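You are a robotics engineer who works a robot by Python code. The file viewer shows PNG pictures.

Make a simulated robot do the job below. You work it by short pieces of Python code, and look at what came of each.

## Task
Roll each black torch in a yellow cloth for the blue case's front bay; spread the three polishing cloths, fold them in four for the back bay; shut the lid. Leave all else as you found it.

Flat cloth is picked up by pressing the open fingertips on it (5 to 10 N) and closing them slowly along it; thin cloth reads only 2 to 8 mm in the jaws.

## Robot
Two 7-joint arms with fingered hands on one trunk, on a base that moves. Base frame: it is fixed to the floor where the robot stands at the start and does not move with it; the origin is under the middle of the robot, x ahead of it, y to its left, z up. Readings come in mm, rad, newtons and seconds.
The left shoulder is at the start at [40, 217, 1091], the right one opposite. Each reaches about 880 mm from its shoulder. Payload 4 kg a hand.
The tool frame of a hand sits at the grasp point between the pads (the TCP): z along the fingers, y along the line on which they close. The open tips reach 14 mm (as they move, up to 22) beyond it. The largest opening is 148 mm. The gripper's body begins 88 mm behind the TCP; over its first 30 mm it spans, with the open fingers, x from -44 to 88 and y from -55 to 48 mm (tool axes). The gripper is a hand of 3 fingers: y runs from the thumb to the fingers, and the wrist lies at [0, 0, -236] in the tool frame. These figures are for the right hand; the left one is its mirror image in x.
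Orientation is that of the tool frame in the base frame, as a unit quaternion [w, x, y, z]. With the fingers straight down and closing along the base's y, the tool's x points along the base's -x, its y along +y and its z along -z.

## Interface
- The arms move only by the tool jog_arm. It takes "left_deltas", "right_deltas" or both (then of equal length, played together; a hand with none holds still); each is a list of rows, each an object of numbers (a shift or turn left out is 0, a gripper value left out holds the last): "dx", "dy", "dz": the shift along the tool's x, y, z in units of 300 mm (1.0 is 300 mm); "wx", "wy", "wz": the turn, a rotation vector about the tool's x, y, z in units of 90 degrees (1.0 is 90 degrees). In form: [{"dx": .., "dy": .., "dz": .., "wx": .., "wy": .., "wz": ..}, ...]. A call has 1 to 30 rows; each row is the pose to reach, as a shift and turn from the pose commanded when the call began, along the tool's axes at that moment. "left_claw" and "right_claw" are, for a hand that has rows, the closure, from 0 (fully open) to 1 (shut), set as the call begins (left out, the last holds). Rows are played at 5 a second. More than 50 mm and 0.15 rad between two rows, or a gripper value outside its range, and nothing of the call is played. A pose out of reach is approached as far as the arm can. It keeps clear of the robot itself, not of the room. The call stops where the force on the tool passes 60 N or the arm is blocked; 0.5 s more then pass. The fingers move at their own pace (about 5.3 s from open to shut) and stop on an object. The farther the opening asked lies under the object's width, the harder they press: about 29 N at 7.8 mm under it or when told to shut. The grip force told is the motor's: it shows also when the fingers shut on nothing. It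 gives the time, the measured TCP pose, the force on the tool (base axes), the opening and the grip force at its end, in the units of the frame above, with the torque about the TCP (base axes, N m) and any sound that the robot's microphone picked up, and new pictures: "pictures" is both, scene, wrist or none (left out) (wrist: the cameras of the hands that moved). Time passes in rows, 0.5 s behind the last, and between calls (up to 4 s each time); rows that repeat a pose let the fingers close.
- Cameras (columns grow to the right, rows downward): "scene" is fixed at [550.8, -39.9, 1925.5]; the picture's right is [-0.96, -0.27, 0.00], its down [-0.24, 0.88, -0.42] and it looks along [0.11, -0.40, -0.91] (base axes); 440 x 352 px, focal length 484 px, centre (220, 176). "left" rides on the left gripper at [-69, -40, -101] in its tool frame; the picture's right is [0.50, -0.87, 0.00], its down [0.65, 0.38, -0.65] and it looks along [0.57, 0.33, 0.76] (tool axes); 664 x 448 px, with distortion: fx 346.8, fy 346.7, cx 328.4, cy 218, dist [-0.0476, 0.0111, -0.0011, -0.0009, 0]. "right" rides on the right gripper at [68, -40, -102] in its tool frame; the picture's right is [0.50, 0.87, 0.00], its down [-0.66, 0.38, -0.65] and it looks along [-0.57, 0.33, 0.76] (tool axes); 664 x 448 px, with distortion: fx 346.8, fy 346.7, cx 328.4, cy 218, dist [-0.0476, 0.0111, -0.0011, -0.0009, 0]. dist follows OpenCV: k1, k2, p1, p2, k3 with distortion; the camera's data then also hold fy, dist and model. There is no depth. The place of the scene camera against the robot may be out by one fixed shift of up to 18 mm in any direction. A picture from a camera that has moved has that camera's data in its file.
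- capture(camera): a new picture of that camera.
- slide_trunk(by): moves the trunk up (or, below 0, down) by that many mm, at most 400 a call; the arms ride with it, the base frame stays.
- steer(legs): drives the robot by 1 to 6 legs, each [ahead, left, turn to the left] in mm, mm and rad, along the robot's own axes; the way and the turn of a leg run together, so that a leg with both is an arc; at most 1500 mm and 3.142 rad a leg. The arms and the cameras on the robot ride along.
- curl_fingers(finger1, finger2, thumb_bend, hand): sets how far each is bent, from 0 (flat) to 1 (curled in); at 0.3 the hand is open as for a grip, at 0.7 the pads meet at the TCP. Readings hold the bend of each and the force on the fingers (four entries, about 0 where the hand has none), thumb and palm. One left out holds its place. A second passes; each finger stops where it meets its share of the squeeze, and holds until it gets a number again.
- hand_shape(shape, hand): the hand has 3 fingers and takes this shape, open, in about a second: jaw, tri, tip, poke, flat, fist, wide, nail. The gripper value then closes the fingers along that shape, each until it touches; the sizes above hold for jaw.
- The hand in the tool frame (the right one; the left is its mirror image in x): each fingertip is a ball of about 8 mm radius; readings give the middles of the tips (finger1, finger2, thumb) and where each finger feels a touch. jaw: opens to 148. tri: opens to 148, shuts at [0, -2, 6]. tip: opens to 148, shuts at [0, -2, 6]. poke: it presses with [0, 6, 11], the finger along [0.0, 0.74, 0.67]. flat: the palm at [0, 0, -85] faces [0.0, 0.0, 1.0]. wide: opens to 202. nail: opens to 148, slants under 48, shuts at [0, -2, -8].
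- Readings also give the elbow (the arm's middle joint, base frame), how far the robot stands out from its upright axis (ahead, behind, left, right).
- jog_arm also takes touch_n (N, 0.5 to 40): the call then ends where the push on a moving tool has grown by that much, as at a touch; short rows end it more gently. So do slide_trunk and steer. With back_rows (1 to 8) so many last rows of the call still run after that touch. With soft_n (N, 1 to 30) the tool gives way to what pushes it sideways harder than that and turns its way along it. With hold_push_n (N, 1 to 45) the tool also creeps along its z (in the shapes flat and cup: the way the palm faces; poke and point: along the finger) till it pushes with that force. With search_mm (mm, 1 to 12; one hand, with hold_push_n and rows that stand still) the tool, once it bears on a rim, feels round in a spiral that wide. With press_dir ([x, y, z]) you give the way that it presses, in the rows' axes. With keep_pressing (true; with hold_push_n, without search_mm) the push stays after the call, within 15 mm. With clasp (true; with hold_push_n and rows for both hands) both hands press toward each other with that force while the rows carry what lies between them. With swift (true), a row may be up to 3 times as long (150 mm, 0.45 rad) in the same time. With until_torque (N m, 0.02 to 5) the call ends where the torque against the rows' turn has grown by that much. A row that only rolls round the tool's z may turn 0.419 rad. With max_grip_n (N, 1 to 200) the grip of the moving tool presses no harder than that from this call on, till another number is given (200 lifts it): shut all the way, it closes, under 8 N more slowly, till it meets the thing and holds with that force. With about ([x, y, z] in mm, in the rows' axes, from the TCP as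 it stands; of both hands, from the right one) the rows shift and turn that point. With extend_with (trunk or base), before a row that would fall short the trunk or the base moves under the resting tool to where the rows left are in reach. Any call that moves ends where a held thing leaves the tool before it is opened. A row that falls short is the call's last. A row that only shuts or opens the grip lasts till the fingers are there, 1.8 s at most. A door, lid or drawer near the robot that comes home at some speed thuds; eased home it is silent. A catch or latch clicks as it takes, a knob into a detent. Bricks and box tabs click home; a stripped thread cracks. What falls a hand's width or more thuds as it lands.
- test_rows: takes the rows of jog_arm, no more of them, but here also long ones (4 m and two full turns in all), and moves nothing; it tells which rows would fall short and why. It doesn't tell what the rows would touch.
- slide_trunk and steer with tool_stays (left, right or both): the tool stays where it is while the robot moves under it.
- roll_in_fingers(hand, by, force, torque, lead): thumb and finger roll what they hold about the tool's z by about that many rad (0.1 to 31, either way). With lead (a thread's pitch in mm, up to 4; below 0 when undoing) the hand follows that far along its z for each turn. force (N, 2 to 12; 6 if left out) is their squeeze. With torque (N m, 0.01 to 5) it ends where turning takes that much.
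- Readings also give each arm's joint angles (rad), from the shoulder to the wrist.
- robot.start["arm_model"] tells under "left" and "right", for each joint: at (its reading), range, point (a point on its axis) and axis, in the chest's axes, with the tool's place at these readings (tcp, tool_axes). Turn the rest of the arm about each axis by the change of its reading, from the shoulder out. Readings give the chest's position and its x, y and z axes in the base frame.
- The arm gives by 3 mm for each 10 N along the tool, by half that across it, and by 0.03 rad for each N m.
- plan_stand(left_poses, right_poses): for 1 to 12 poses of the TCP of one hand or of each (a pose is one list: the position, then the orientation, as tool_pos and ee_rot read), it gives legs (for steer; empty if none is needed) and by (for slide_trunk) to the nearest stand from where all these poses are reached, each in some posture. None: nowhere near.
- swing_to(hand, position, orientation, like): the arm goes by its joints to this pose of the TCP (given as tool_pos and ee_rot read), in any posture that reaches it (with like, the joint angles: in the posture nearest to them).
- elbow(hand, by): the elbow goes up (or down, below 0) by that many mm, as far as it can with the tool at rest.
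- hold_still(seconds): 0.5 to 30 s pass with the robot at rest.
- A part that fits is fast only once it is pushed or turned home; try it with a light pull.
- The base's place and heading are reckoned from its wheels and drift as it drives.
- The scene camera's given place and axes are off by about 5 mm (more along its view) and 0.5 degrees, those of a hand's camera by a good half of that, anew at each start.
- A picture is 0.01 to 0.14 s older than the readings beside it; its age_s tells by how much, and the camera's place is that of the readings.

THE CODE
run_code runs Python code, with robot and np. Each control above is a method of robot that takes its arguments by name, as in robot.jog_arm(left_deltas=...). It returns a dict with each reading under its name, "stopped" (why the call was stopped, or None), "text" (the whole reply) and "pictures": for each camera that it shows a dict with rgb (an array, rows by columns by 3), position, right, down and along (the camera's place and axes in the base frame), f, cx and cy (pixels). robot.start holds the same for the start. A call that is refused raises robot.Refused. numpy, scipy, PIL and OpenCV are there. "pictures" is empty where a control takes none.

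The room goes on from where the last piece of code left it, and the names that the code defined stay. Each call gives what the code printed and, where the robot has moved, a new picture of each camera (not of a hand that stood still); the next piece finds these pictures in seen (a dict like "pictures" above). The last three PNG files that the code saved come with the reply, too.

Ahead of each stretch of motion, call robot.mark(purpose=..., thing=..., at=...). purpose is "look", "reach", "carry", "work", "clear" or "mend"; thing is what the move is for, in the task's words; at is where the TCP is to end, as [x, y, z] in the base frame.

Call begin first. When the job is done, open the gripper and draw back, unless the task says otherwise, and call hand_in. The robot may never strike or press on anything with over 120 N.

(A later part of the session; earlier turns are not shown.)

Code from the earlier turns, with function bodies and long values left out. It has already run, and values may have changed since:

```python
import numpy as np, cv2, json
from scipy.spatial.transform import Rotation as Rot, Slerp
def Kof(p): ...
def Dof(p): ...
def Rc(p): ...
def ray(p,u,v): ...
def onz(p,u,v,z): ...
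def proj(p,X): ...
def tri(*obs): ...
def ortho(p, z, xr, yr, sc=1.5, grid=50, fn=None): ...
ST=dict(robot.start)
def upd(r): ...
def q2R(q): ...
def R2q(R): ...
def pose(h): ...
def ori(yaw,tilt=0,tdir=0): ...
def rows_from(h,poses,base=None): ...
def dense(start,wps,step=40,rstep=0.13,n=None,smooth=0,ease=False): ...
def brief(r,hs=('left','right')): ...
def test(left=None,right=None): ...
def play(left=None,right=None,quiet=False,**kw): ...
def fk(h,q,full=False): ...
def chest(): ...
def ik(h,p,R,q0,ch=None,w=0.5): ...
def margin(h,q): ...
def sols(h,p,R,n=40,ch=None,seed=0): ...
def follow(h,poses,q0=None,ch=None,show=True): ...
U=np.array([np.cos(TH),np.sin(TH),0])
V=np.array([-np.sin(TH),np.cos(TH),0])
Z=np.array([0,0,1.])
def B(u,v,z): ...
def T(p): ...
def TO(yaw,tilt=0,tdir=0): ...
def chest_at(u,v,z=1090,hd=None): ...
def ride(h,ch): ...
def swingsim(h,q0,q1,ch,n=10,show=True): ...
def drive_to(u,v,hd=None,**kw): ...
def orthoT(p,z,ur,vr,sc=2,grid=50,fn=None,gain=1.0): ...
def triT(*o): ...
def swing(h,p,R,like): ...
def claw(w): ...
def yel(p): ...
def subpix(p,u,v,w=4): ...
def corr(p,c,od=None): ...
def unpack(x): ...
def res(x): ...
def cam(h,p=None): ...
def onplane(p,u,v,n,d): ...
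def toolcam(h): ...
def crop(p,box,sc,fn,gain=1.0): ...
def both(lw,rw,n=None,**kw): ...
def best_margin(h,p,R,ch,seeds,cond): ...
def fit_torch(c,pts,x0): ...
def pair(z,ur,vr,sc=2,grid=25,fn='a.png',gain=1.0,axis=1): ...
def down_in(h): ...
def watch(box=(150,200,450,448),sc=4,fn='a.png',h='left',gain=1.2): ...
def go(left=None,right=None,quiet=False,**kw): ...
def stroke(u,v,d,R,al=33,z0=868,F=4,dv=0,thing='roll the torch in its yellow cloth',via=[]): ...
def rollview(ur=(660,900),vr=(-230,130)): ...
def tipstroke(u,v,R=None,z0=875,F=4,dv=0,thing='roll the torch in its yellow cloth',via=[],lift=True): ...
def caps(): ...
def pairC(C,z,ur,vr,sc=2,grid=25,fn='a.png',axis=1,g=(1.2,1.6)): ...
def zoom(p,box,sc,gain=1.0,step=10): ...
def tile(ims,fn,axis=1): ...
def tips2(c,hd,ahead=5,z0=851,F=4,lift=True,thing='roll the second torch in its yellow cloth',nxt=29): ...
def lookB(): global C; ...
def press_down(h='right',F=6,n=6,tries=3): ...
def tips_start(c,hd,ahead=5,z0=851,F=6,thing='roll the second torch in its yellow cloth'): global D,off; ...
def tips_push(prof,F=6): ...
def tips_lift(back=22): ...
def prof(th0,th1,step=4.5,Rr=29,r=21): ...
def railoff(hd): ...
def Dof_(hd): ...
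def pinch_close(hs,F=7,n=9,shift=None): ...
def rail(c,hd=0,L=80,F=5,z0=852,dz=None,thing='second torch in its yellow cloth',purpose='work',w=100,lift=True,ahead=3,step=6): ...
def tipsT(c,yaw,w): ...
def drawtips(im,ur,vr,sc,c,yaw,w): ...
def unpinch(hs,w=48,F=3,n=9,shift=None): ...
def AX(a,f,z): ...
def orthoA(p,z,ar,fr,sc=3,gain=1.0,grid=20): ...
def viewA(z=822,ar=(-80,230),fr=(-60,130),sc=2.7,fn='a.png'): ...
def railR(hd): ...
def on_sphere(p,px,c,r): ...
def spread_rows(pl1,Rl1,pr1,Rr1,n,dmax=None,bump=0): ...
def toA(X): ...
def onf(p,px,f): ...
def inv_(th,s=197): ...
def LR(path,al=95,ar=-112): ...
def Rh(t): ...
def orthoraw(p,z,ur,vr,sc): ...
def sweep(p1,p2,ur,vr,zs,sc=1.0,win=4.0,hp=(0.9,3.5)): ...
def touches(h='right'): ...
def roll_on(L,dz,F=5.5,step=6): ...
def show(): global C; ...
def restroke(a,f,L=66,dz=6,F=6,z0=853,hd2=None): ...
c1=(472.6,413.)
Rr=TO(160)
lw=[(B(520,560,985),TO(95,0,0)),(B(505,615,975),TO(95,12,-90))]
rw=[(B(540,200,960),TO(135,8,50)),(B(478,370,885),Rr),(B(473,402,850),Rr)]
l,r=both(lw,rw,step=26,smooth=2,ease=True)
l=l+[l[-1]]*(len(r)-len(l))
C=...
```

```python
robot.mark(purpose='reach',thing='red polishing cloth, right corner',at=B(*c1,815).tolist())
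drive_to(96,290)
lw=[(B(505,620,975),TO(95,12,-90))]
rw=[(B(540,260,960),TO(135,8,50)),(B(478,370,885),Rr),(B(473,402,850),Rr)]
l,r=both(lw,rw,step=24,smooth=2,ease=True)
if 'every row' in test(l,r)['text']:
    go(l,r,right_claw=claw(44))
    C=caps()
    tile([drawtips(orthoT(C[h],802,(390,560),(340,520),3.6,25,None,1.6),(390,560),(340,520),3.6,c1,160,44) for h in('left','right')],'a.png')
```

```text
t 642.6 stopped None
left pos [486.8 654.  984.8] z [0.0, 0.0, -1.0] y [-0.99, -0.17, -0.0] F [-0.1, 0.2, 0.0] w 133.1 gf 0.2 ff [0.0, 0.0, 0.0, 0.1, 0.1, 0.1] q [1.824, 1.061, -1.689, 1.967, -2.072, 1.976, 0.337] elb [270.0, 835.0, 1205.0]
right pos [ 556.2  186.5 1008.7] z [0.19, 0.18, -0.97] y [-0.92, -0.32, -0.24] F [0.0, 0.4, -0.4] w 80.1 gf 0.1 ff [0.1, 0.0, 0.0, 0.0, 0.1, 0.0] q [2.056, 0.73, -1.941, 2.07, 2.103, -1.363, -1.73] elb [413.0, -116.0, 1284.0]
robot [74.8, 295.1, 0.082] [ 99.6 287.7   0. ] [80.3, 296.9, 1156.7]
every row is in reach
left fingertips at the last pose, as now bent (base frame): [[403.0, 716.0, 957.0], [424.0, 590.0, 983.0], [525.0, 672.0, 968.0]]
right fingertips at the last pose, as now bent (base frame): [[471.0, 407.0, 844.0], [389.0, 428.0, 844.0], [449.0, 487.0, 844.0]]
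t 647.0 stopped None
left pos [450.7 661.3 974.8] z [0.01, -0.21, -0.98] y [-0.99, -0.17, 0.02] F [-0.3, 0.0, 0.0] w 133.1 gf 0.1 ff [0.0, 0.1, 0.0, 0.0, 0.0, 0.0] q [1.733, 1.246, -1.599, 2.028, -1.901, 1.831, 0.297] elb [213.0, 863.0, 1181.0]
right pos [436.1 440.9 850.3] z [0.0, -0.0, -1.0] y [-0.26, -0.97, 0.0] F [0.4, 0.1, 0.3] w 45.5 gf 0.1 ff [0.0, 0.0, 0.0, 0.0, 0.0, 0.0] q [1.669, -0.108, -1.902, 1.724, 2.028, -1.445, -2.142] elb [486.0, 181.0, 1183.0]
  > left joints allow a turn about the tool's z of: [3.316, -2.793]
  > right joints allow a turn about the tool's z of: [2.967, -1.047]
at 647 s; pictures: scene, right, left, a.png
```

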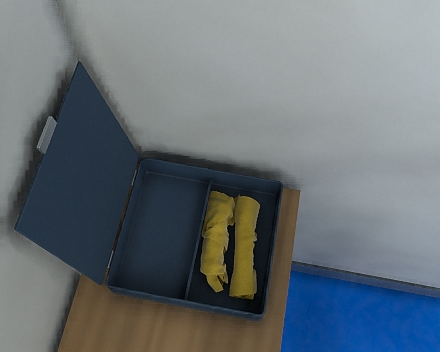

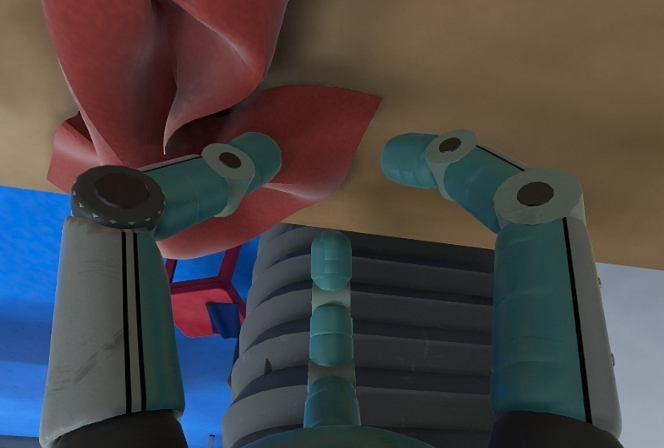

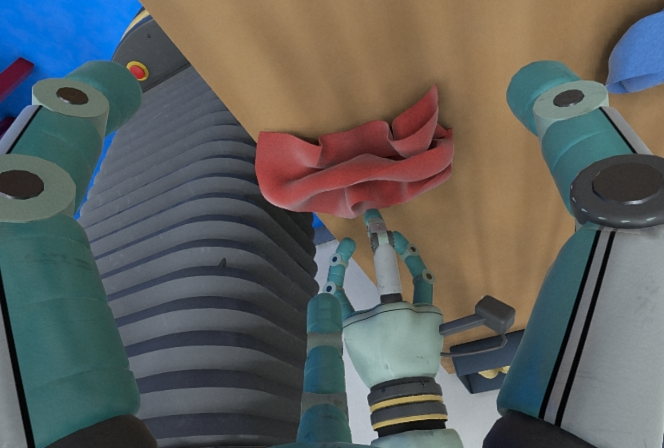

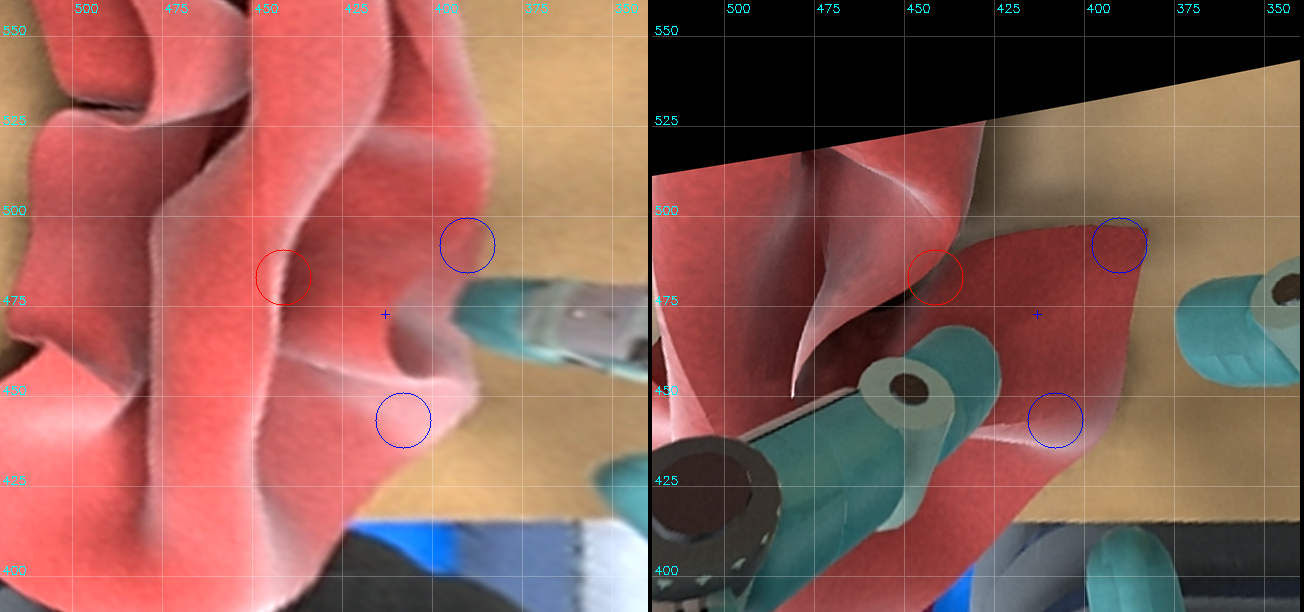

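```python
c1=(471,410.5)
rows=dense(pose('right'),[(B(471.5,406,832),Rr),(B(*c1,818),Rr)],step=8,smooth=1)
robot.mark(purpose='reach',thing='red polishing cloth, right corner',at=B(*c1,815).tolist())
go(right=rows,quiet=True)
pinch_close(['right'],F=7,n=9)
p,R=pose('right')
rows=dense((p,R),[(B(476,402,835),R),(B(490,380,850),TO(150))],step=10,smooth=1)
robot.mark(purpose='work',thing='red polishing cloth',at=rows[-1][0].tolist())
go(right=rows)
C=caps()
tile([zoom(C['left'],(220,60,500,300),2.2,1.4,20),np.clip(C['right']['rgb']*1.6,0,255).astype(np.uint8)],'a.png')
```

```text
pressed [([471.37374664536475, 410.7655304106121, 815.7], [0.5, -1.2, 9.4])]
shut [([471.4988542016282, 411.0559578531271, 815.3], [0.4, -0.2, 7.7], 1.0, 28.9)]
t 655.5 stopped None
right pos [455.8 419.8 847.7] z [-0.0, 0.0, -1.0] y [-0.42, -0.91, -0.0] F [-0.3, 0.0, 0.0] w 1.0 gf 29.3 ff [0.1, 0.0, 0.0, 0.0, 0.1, 0.1] q [1.672, -0.044, -1.923, 1.737, 2.019, -1.419, -2.032] elb [491.0, 158.0, 1184.0]
  > right joints allow a turn about the tool's z of: [3.316, -1.047]
at 655 s; pictures: scene, right, a.png
```

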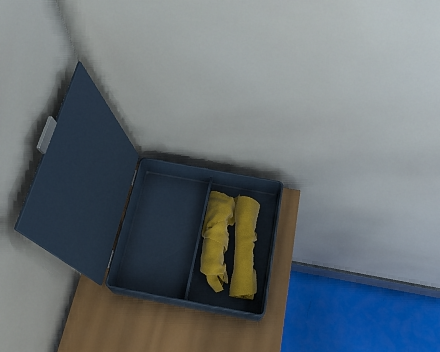

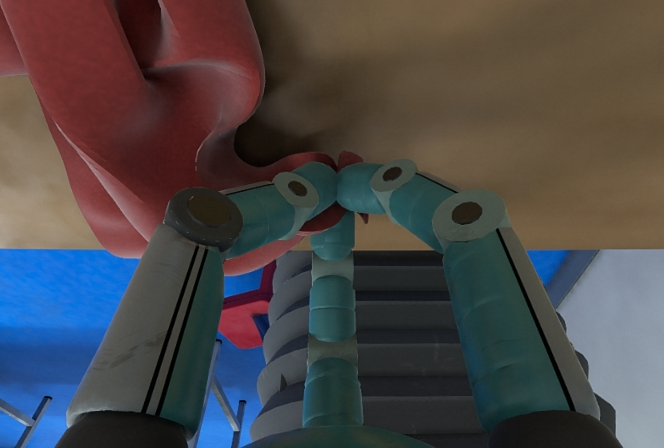

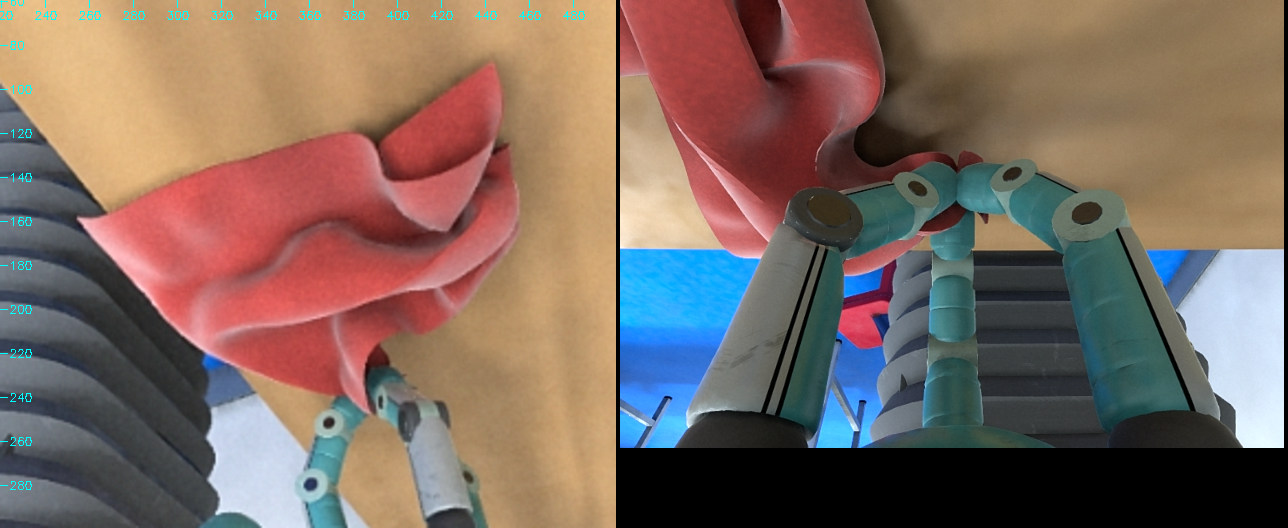

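```python
rw=[(B(560,320,842),TO(135)),(B(635,255,838),TO(120))]
lw=[(B(490,560,945),TO(100,5,-90))]
l,r=both(lw,rw,step=15,smooth=2,ease=True)
if 'every row' in test(l,r)['text']:
    robot.mark(purpose='work',thing='red polishing cloth, spreading',at=r[-1][0].tolist())
    go(l,r,left_claw=claw(90))
    C=caps()
    pairC(C,802,(400,720),(220,560),2,25,'a.png',g=(1.5,1.7))
```

```text
every row is in reach
left fingertips at the last pose, as now bent (base frame): [[389.0, 651.0, 934.0], [421.0, 526.0, 945.0], [515.0, 618.0, 938.0]]
right fingertips at the last pose, as now bent (base frame): [[609.0, 299.0, 832.0], [601.0, 311.0, 831.0], [616.0, 311.0, 832.0]]
t 659.1 stopped None
left pos [441.3 599.4 944.9] z [0.01, -0.09, -1.0] y [-0.97, -0.26, 0.01] F [-0.1, 1.0, -0.5] w 89.4 gf 0.0 ff [0.0, 0.0, 0.1, 0.0, 0.0, 0.0] q [1.669, 1.094, -1.6, 2.206, -2.042, 1.822, 0.721] elb [265.0, 841.0, 1175.0]
right pos [610.6 306.8 837.7] z [-0.0, -0.0, -1.0] y [-0.82, -0.57, 0.0] F [0.1, 0.2, 0.1] w 0.8 gf 28.9 ff [0.0, 0.0, 0.1, 0.1, 0.0, 0.0] q [1.648, 0.208, -1.972, 1.428, 2.112, -1.422, -2.077] elb [499.0, 66.0, 1173.0]
  > left joints allow a turn about the tool's z of: [3.84, -2.967]
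  > right joints allow a turn about the tool's z of: [5.411, -1.047]
at 659 s; pictures: scene, right, left, a.png
```

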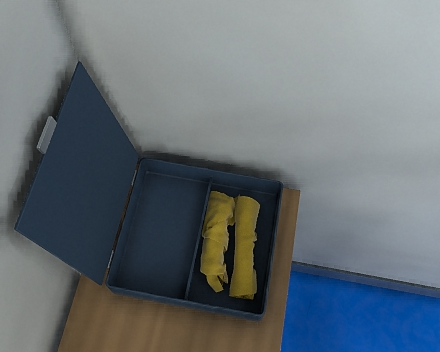

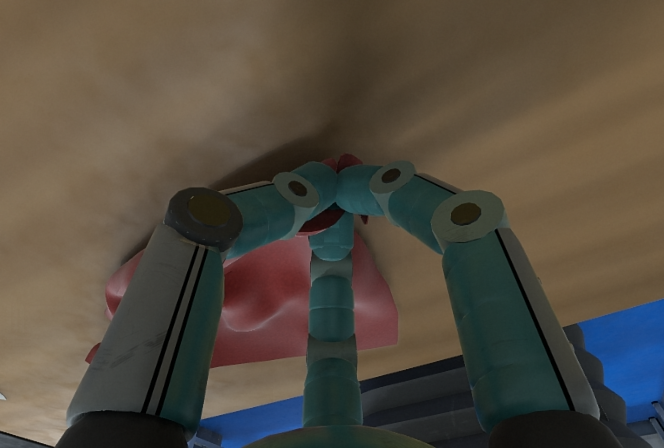

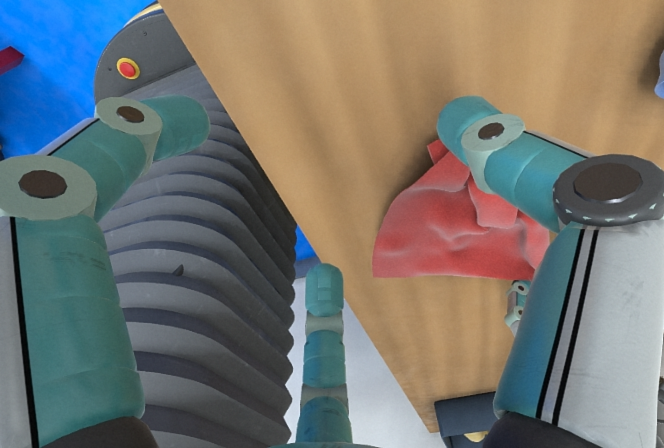

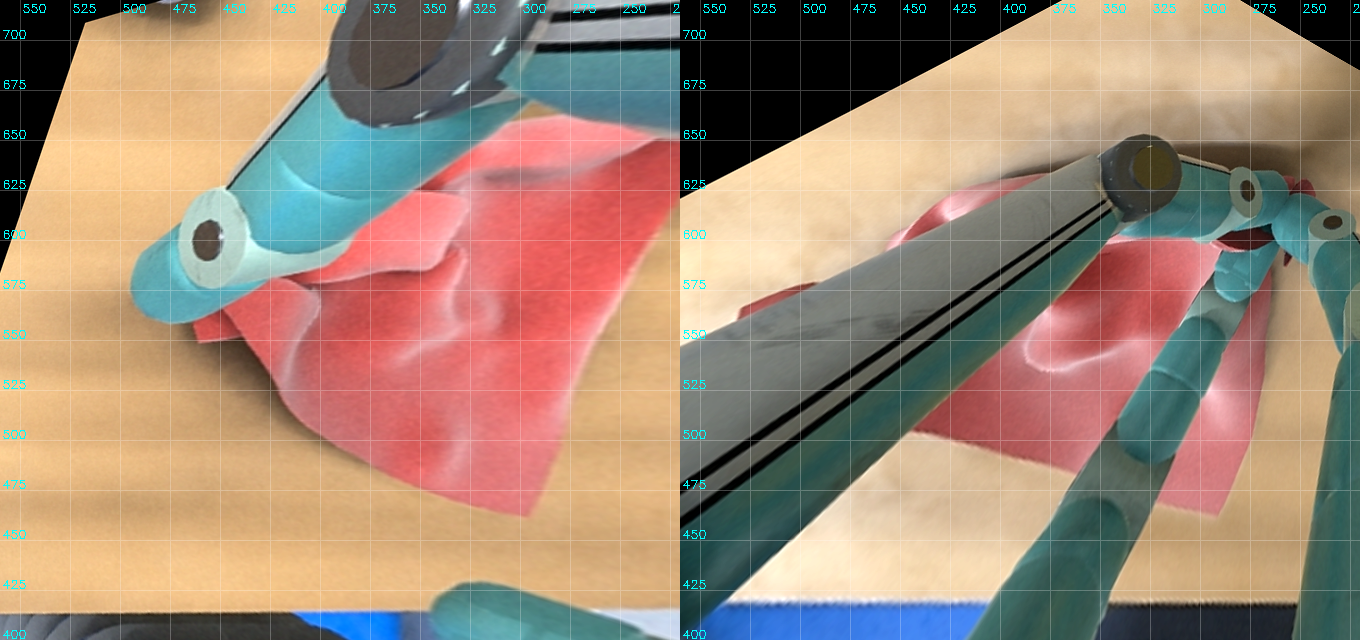

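```python
c2=(494.5,311.);Rl=TO(178)
lw=[(B(495,420,905),TO(140)),(B(*c2,858),Rl),(B(*c2,845),Rl)]
rw=[(B(622,256,838),TO(140,14,165))]
l,r=both(lw,rw,step=20,smooth=2,ease=True)
print(np.round(follow('left',l,show=False),2),np.round(follow('right',r,show=False),2))
if 'every row' in test(l,r)['text']:
    robot.mark(purpose='reach',thing='red polishing cloth, second corner',at=B(*c2,815).tolist())
    go(l,r,left_claw=claw(44))
    C=caps()
    tile([drawtips(orthoT(C[h],802,(430,600),(220,400),3.6,25,None,1.6),(430,600),(220,400),3.6,c2,178,44) for h in('left','right')],'a.png')
```

```text
[ 1.3  0.3 -1.5  2.  -2.5  2.   2.5] [ 1.5  0.2 -1.9  1.2  2.4 -1.6 -2.6]
every row is in reach
left fingertips at the last pose, as now bent (base frame): [[421.0, 324.0, 838.0], [512.0, 328.0, 838.0], [463.0, 405.0, 838.0]]
right fingertips at the last pose, as now bent (base frame): [[598.0, 300.0, 832.0], [585.0, 309.0, 835.0], [600.0, 314.0, 832.0]]
t 662.8 stopped None
left pos [465.7 351.5 843.6] z [-0.01, 0.01, -1.0] y [0.05, -1.0, -0.01] F [-0.1, 0.6, -0.4] w 41.9 gf 0.0 ff [0.0, 0.1, 0.1, 0.0, 0.1, 0.1] q [1.318, 0.311, -1.517, 1.99, -2.477, 2.03, 2.527] elb [435.0, 627.0, 1068.0]
right pos [598.7 308.  837.6] z [-0.23, 0.05, -0.97] y [-0.56, -0.82, 0.09] F [0.7, 0.6, 0.4] w 0.8 gf 28.9 ff [0.0, 0.0, 0.0, 0.0, 0.0, 0.1] q [1.546, 0.201, -1.833, 1.222, 2.368, -1.649, -2.559] elb [498.9, 70.0, 1139.0]
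  > left joints allow a turn about the tool's z of: [5.934, -0.698]
  > right joints allow a turn about the tool's z of: [5.934, -1.047]
at 663 s; pictures: scene, right, left, a.png
```

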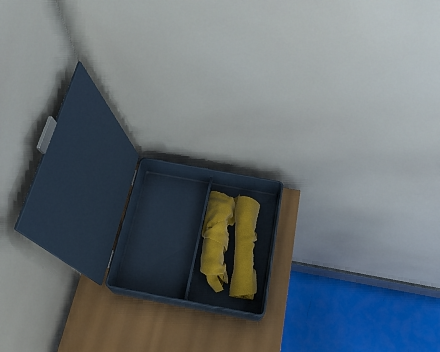

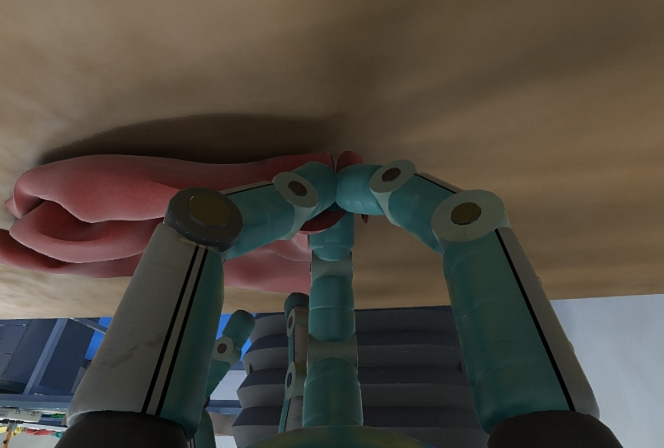

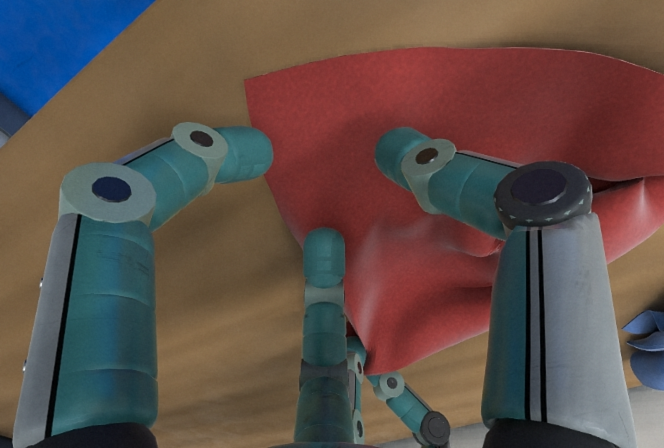

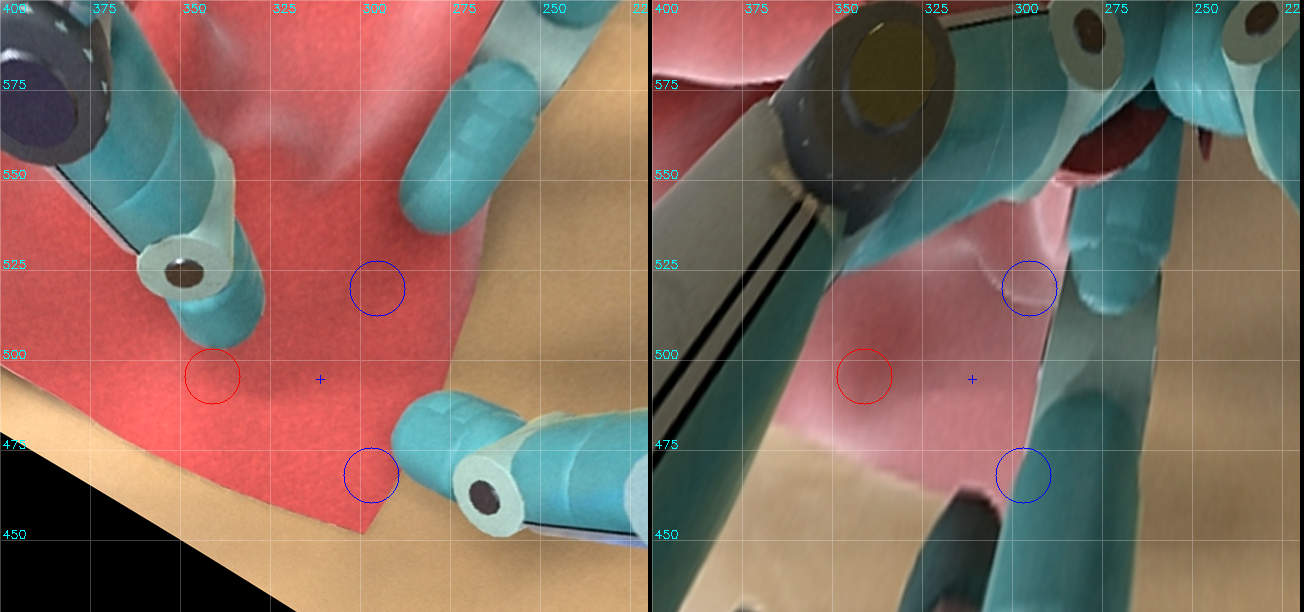

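```python
c2=(487.5,312.);Rl=TO(170)
rows=dense(pose('left'),[(B(*c2,830),Rl),(B(*c2,818),Rl)],step=8,smooth=1)
go(left=rows,quiet=True)
pinch_close(['left'],F=7,n=9)
pl,Rl0=pose('left');pr,Rr0=pose('right')
print(np.linalg.norm(pl-pr))
l,r=both([(pl+Z*30,Rl0)],[(pr+Z*10,Rr0)],step=10)
robot.mark(purpose='work',thing='red polishing cloth, spreading',at=l[-1][0].tolist())
go(l,r)
C=caps()
```

```text
pressed [([488.2139766781237, 311.5777960255392, 815.5], [-1.0, -0.3, 7.0])]
shut [([488.3136156665046, 311.5693065029117, 815.1], [-0.1, 0.2, 7.3], 1.0, 29.0)]
146.84907217956805
t 671.3 stopped None
left pos [459.4 352.2 842.1] z [-0.0, -0.0, -1.0] y [-0.09, -1.0, 0.0] F [0.3, 0.5, -0.1] w 0.8 gf 28.6 ff [0.0, 0.0, 0.1, 0.0, 0.0, 0.0] q [1.326, 0.321, -1.538, 2.021, -2.464, 1.997, 2.428] elb [435.0, 630.0, 1071.0]
right pos [598.1 308.2 847.6] z [-0.23, 0.05, -0.97] y [-0.56, -0.82, 0.09] F [0.5, 0.9, -0.3] w 0.8 gf 29.1 ff [0.1, 0.0, 0.1, 0.0, 0.0, 0.0] q [1.564, 0.204, -1.827, 1.236, 2.384, -1.663, -2.543] elb [499.0, 68.0, 1146.0]
  > left joints allow a turn about the tool's z of: [5.76, -0.873]
  > right joints allow a turn about the tool's z of: [5.934, -1.047]
at 671 s; pictures: scene, right, left
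```

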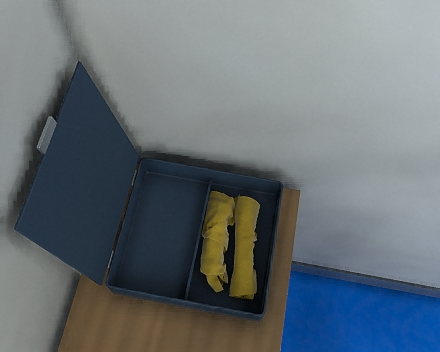

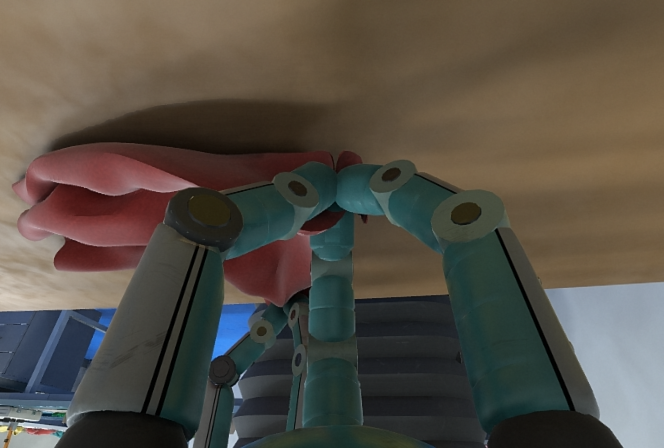

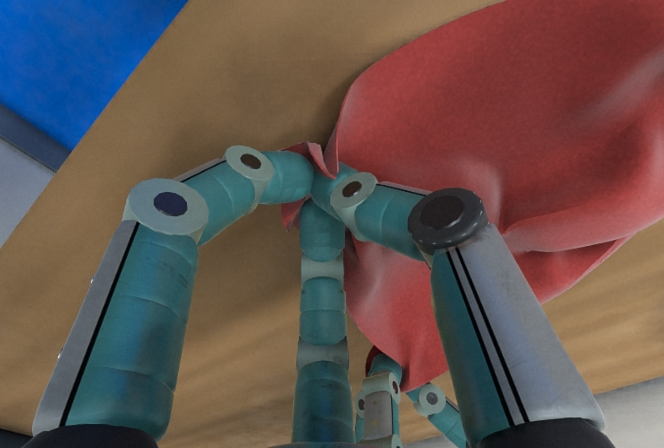

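```python
VC=245.;DD=150.
Rl=TO(105,10,-90);Rr=TO(83,10,90)
l,r=spread_rows(B(490,VC+DD/2,1045),Rl,B(490,VC-DD/2,1045),Rr,20,bump=35)
if 'every row' in test(l,r)['text']:
    robot.mark(purpose='work',thing='red polishing cloth, spreading',at=r[-1][0].tolist())
    go(l,r)
    C=caps()
```

```text
every row is in reach
left fingertips at the last pose, as now bent (base frame): [[450.0, 368.0, 1038.0], [457.0, 348.0, 1042.0], [463.0, 361.0, 1040.0]]
right fingertips at the last pose, as now bent (base frame): [[468.0, 207.0, 1040.0], [469.0, 222.0, 1042.0], [480.0, 213.0, 1041.0]]
t 676.3 stopped None
left pos [ 460.1  360.9 1045.1] z [0.02, -0.18, -0.98] y [-0.94, -0.33, 0.04] F [-0.4, 0.0, -0.4] w 1.0 gf 29.3 ff [0.1, 0.0, 0.0, 0.0, 0.0, 0.1] q [1.733, 0.445, -1.344, 2.061, -1.946, 1.927, 1.293] elb [422.0, 674.0, 1220.0]
right pos [ 474.2  211.2 1045.7] z [-0.02, 0.17, -0.98] y [-1.0, 0.03, 0.02] F [-0.1, 0.9, -0.3] w 0.8 gf 28.7 ff [0.0, 0.0, 0.0, 0.1, 0.0, 0.0] q [2.25, 0.642, -2.018, 2.135, 2.454, -1.335, -1.36] elb [397.0, -92.0, 1342.0]
  > left joints allow a turn about the tool's z of: [4.363, -2.269]
  > right joints allow a turn about the tool's z of: [4.887, -2.618]
at 676 s; pictures: scene, right, left
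```

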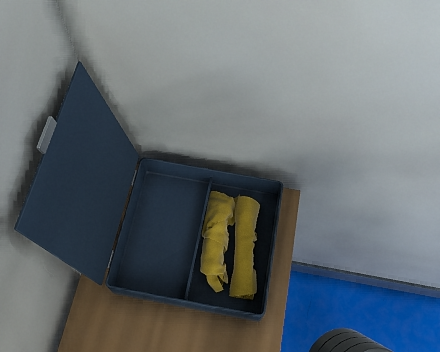

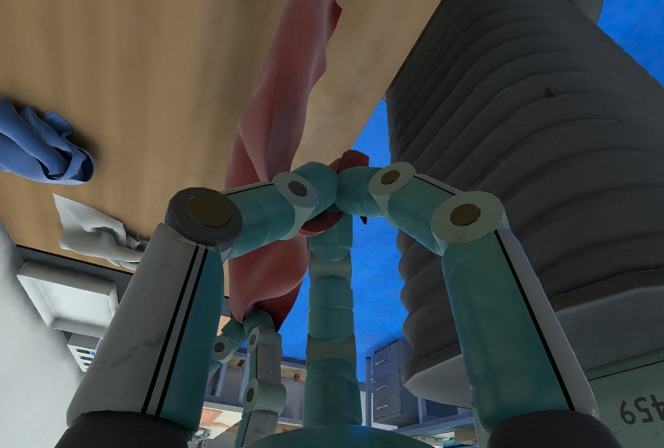

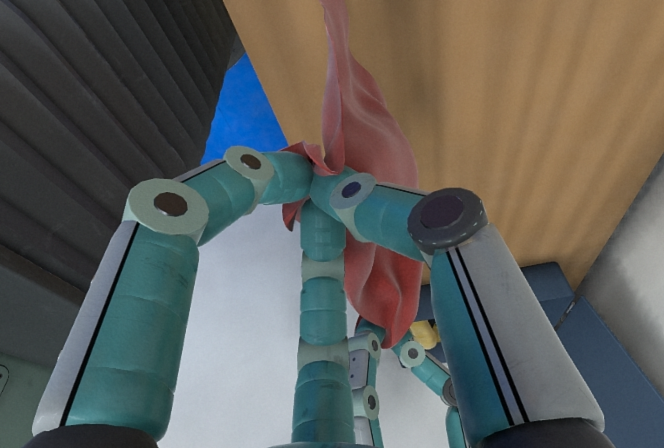

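```python
def orthoVZ(p,u,vr,zr,sc=2,grid=25,gain=1.5):
    H=int((zr[1]-zr[0])*sc);W=int((vr[1]-vr[0])*sc);vv,uu=np.mgrid[0:H,0:W]
    X=np.outer(zr[1]-vv.ravel()/sc,Z)+np.outer(vr[1]-uu.ravel()/sc,V)+U*u
    m=proj(p,X).astype(np.float32)
    im=np.ascontiguousarray(np.clip(cv2.remap(p['rgb'],m[:,0].reshape(H,W),m[:,1].reshape(H,W),cv2.INTER_CUBIC)*gain,0,255).astype(np.uint8));ov=im.copy()
    for z in range(int(np.ceil(zr[0]/grid))*grid,int(zr[1])+1,grid): cv2.line(ov,(0,int((zr[1]-z)*sc)),(W,int((zr[1]-z)*sc)),(255,255,255),1)
    for y in range(int(np.ceil(vr[0]/grid))*grid,int(vr[1])+1,grid): cv2.line(ov,(int((vr[1]-y)*sc),0),(int((vr[1]-y)*sc),H),(255,255,255),1)
    im=cv2.addWeighted(ov,.25,im,.75,0)
    for z in range(int(np.ceil(zr[0]/grid))*grid,int(zr[1])+1,grid): cv2.putText(im,str(z),(2,int((zr[1]-z)*sc)-2),0,.4,(0,255,255),1)
    for y in range(int(np.ceil(vr[0]/grid))*grid,int(vr[1])+1,grid): cv2.putText(im,str(y),(int((vr[1]-y)*sc)+2,12),0,.4,(0,255,255),1)
    return im
print(T(C['left']['position']),T(C['right']['position']))
tile([zoom(C['left'],(260,0,460,380),1.9,1.4,20),zoom(C['right'],(190,0,400,380),1.9,1.8,20)],'a.png')
for a,b in [((417,170),(341,8)),((415,175),(300,0)),((389,347),(335,180)),((370,75),(245,110))]:
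    print(a,b,triT((C['left'],*a),(C['right'],*b)))
```

```text
[ 510.1  412.4 1130.4] [ 522.8   79.6 1134.2]
(417, 170) (341, 8) (array([523.1, 161.8, 890.1]), [25.4, 25.4])
(415, 175) (300, 0) (array([534.4, 164. , 893.1]), [10.7, 10.7])
(389, 347) (335, 180) (array([ 493.4,  157. , 1047.8]), [0.1, 0.1])
(370, 75) (245, 110) (array([529.7, 268.2, 877.4]), [9.0, 9.0])
at 676 s; pictures: a.png
```

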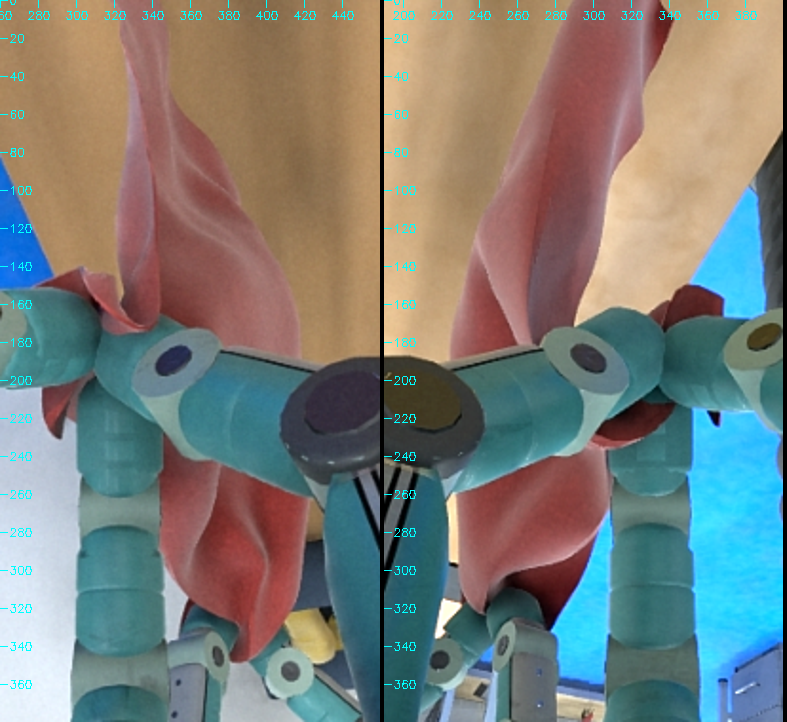

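```python
def LRv(path,vc,Rl,Rr):
    return [(B(u,vc+d/2,z),Rl) for u,z,d in path],[(B(u,vc-d/2,z),Rr) for u,z,d in path]
Rl=TO(100,10,-90);Rr=TO(85,10,90)
lw,rw=LRv([(468,1005,157),(480,975,157),(560,895,157),(630,838,157),(672,824,157)],VC,Rl,Rr)
l,r=both(lw,rw,step=13,smooth=2);print(len(l))
if 'every row' in test(l,r)['text']:
    robot.mark(purpose='work',thing='red polishing cloth, spreading',at=r[-1][0].tolist())
    go(l,r)
    C=caps()
    pairC(C,802,(430,730),(100,390),2.3,25,'a.png',g=(1.5,1.7))
```

```text
26
every row is in reach
left fingertips at the last pose, as now bent (base frame): [[633.0, 387.0, 818.0], [639.0, 368.0, 821.0], [644.0, 380.0, 819.0]]
right fingertips at the last pose, as now bent (base frame): [[650.0, 219.0, 818.0], [651.0, 233.0, 820.0], [662.0, 223.0, 819.0]]
t 682.3 stopped None
left pos [641.9 380.1 823.6] z [0.02, -0.17, -0.99] y [-0.97, -0.26, 0.03] F [-0.8, -0.5, 0.1] w 1.0 gf 28.7 ff [0.0, 0.2, 0.0, 0.1, 0.1, 0.1] q [1.398, 0.297, -1.59, 1.293, -2.082, 1.559, 0.707] elb [443.0, 622.0, 1095.0]
right pos [655.2 222.  824. ] z [-0.02, 0.17, -0.99] y [-1.0, 0.0, 0.02] F [-0.1, 0.1, 0.4] w 0.8 gf 28.7 ff [0.1, 0.1, 0.0, 0.0, 0.0, 0.0] q [1.623, 0.436, -2.002, 1.375, 2.161, -1.23, -1.864] elb [486.0, -17.0, 1162.0]
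  > left joints allow a turn about the tool's z of: [3.665, -2.618]
  > right joints allow a turn about the tool's z of: [5.236, -1.222]
at 682 s; pictures: scene, right, left, a.png
```

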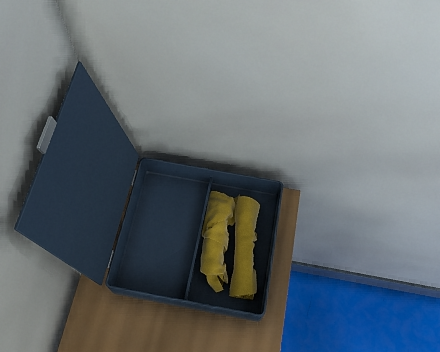

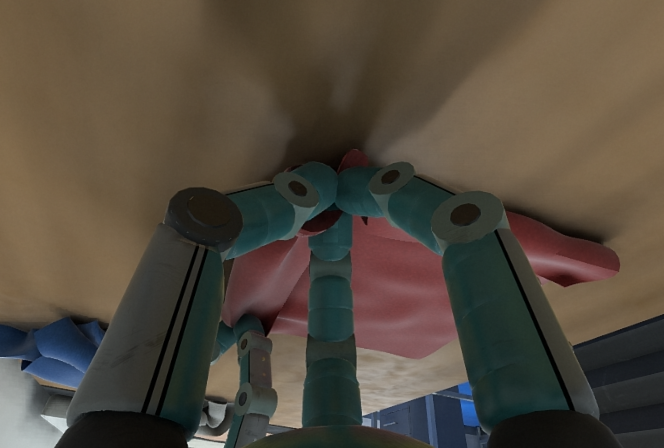

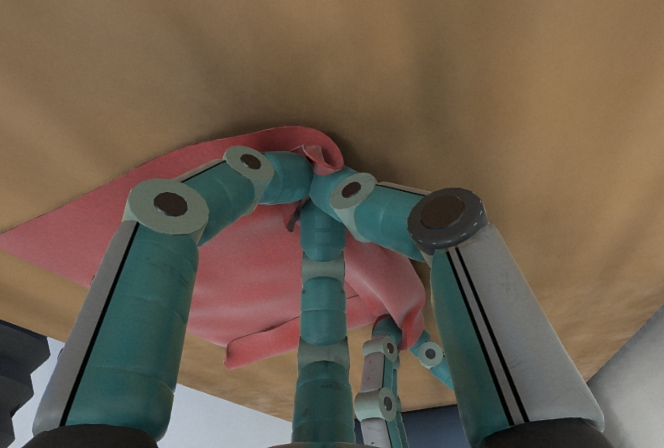

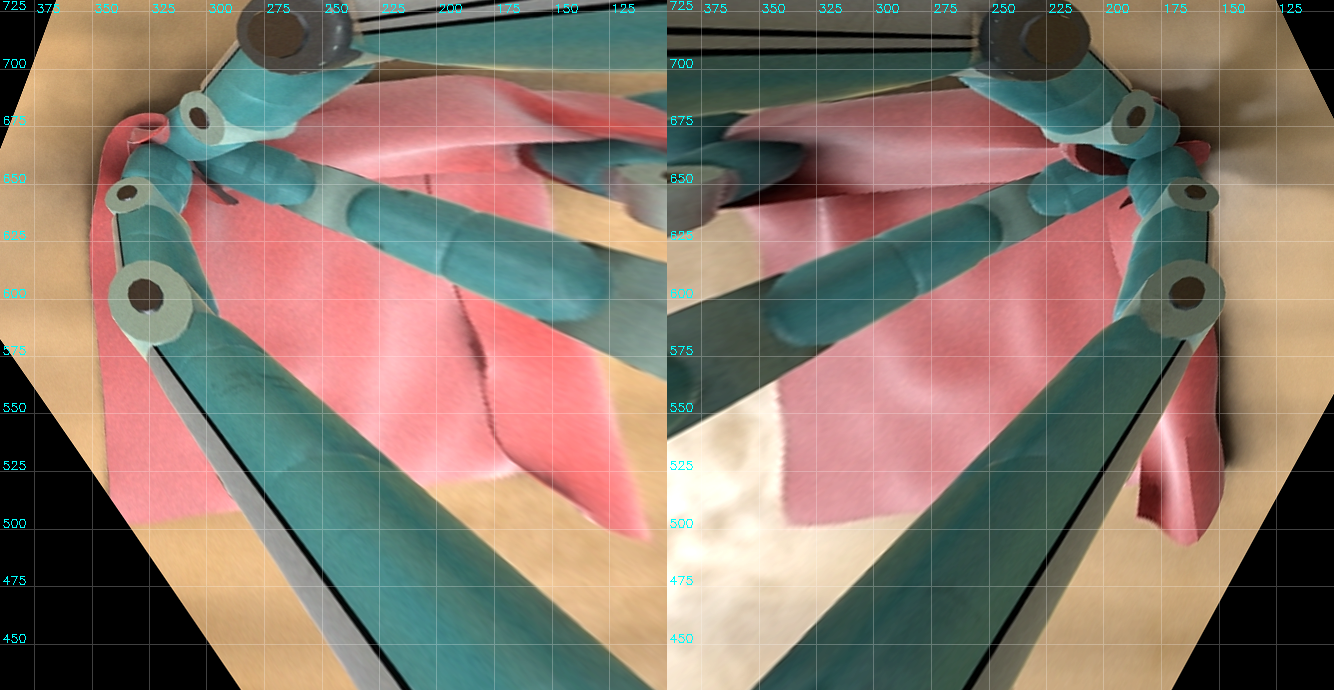

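```python
Rr2=TO(35,10,90)
sl=Slerp([0,1],Rot.concatenate([Rr,Rr2]))
path=[(610,890,155),(530,975,152),(485,1025,152)]
lw=[(B(u,VC+d/2,z),Rl) for u,z,d in path];rw=[(B(u,VC-d/2,z),sl(t)) for (u,z,d),t in zip(path,(.3,.7,1))]
l,r=both(lw,rw,step=18,smooth=2,ease=True);print(len(l))
if 'every row' in test(l,r)['text']:
    robot.mark(purpose='mend',thing='red polishing cloth, curled margin',at=r[-1][0].tolist())
    go(l,r)
    C=caps()
    tile([zoom(C['left'],(240,0,480,380),1.9,1.4,20),zoom(C['right'],(150,0,520,380),1.9,1.8,20)],'a.png')
```

```text
18
every row is in reach
left fingertips at the last pose, as now bent (base frame): [[447.0, 368.0, 1019.0], [453.0, 349.0, 1023.0], [458.0, 361.0, 1021.0]]
right fingertips at the last pose, as now bent (base frame): [[462.0, 212.0, 1020.0], [474.0, 221.0, 1021.0], [473.0, 206.0, 1019.0]]
t 686.4 stopped None
left pos [ 456.6  360.8 1025.9] z [0.01, -0.17, -0.98] y [-0.97, -0.26, 0.03] F [0.2, -1.6, 0.4] w 1.0 gf 29.0 ff [0.0, 0.1, 0.0, 0.1, 0.0, 0.1] q [1.709, 0.45, -1.379, 2.089, -1.957, 1.881, 1.244] elb [423.0, 676.0, 1211.0]
right pos [ 468.8  209.3 1024.6] z [-0.02, 0.17, -0.98] y [-0.64, 0.76, 0.15] F [0.1, 1.9, -0.4] w 1.0 gf 29.3 ff [0.0, 0.1, 0.0, 0.0, 0.0, 0.0] q [2.306, 0.606, -2.162, 2.178, 2.393, -1.169, -0.588] elb [393.0, -83.0, 1357.0]
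  > left joints allow a turn about the tool's z of: [4.189, -2.269]
  > right joints allow a turn about the tool's z of: [4.014, -3.491]
at 686 s; pictures: scene, right, left, a.png
```

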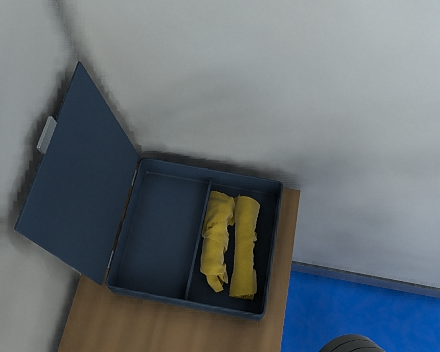

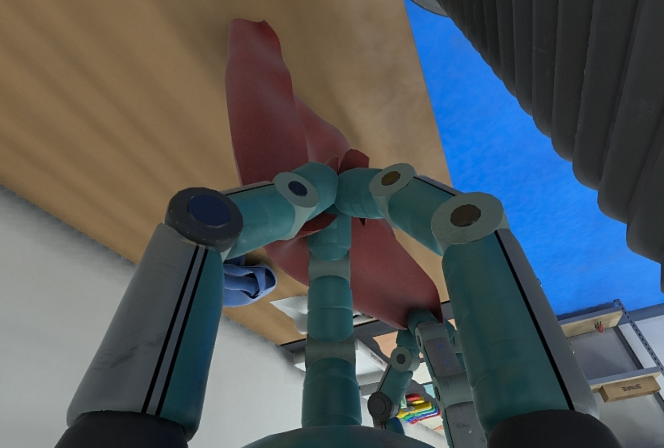

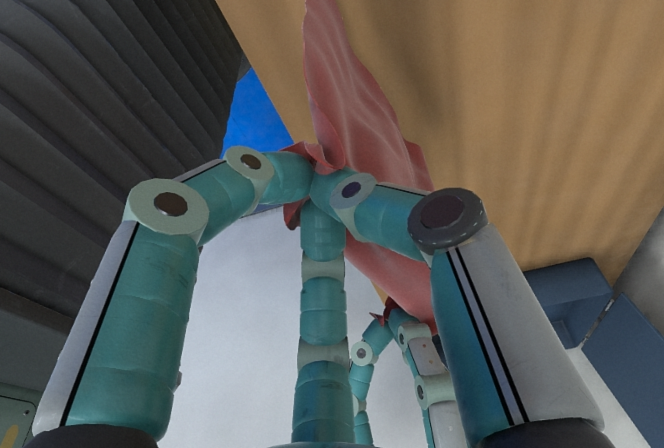

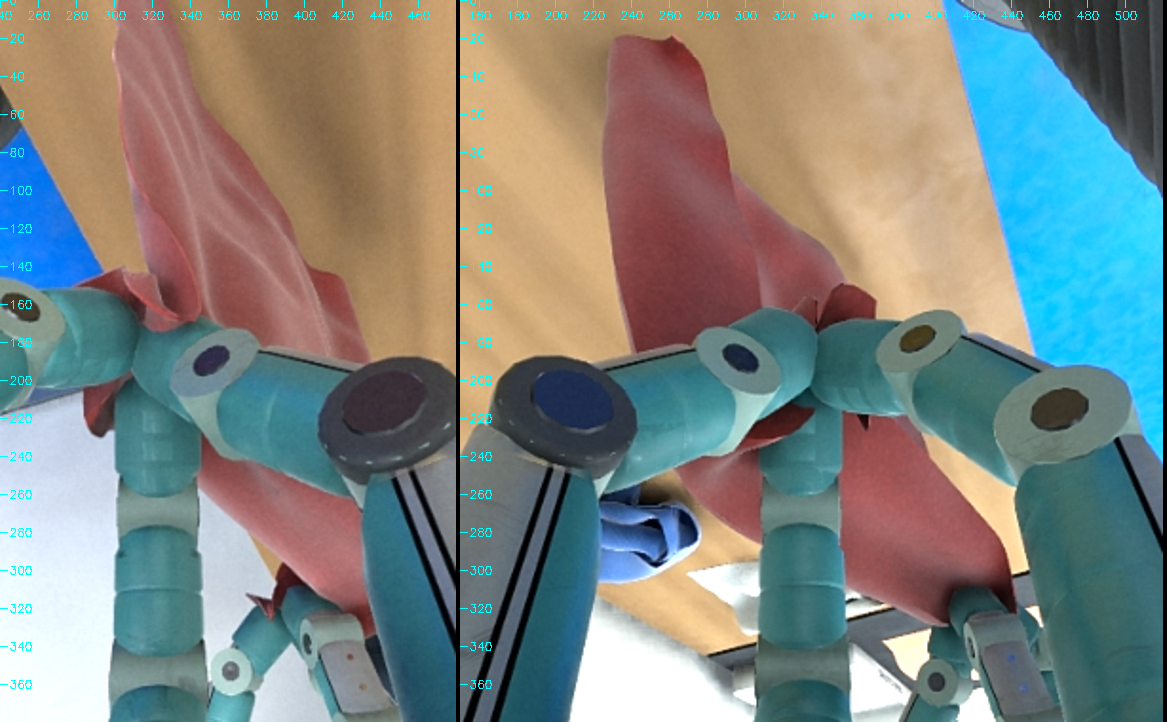

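```python
for a,b in [((420,145),(232,19)),((404,141),(262,19)),((404,141),(278,42)),((390,100),(295,93))]:
    print(a,b,triT((C['left'],*a),(C['right'],*b)))
print(T(pose('left')[0]),T(pose('right')[0]))
```

```text
(420, 145) (232, 19) (array([543.2, 149.5, 821.2]), [2.6, 2.6])
(404, 141) (262, 19) (array([525.6, 160.1, 819.1]), [5.0, 5.0])
(404, 141) (278, 42) (array([522.2, 175.1, 835.7]), [7.4, 7.4])
(390, 100) (295, 93) (array([525.3, 221.5, 831.9]), [0.5, 0.5])
[ 485.6  320.7 1025.9] [ 484.9  168.7 1024.6]
at 686 s; pictures: none, as the robot has not moved
```

```python
Rr=TO(55,10,90)
lw,rw=LRv([(462,1008,156),(475,980,156),(560,895,156),(630,838,156),(672,824,156)],VC,Rl,Rr)
l,r=both(lw,rw,step=13,rstep=0.1,smooth=2);print(len(l))
if 'every row' in test(l,r)['text']:
    robot.mark(purpose='work',thing='red polishing cloth, spreading',at=r[-1][0].tolist())
    go(l,r)
    C=caps()
    pairC(C,802,(430,730),(100,390),2.3,25,'a.png',g=(1.5,1.7))
```

```text
26
every row is in reach
left fingertips at the last pose, as now bent (base frame): [[633.0, 386.0, 818.0], [639.0, 367.0, 821.0], [645.0, 379.0, 819.0]]
right fingertips at the last pose, as now bent (base frame): [[649.0, 225.0, 821.0], [657.0, 237.0, 821.0], [662.0, 223.0, 820.0]]
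t 693.5 stopped None
left pos [642.  379.1 823.8] z [0.01, -0.17, -0.99] y [-0.97, -0.25, 0.03] F [-1.3, 0.0, 0.1] w 1.0 gf 28.9 ff [0.1, 0.0, 0.0, 0.1, 0.0, 0.1] q [1.403, 0.293, -1.599, 1.292, -2.072, 1.553, 0.705] elb [443.0, 621.0, 1096.0]
right pos [656.3 224.5 825.3] z [-0.01, 0.17, -0.98] y [-0.86, 0.49, 0.1] F [-0.1, 0.8, 0.1] w 1.0 gf 28.8 ff [0.0, 0.0, 0.1, 0.0, 0.1, 0.0] q [1.653, 0.421, -2.056, 1.375, 2.189, -1.183, -1.365] elb [487.0, -12.0, 1171.0]
  > left joints allow a turn about the tool's z of: [3.665, -2.618]
  > right joints allow a turn about the tool's z of: [4.712, -1.745]
at 694 s; pictures: scene, right, left, a.png
```

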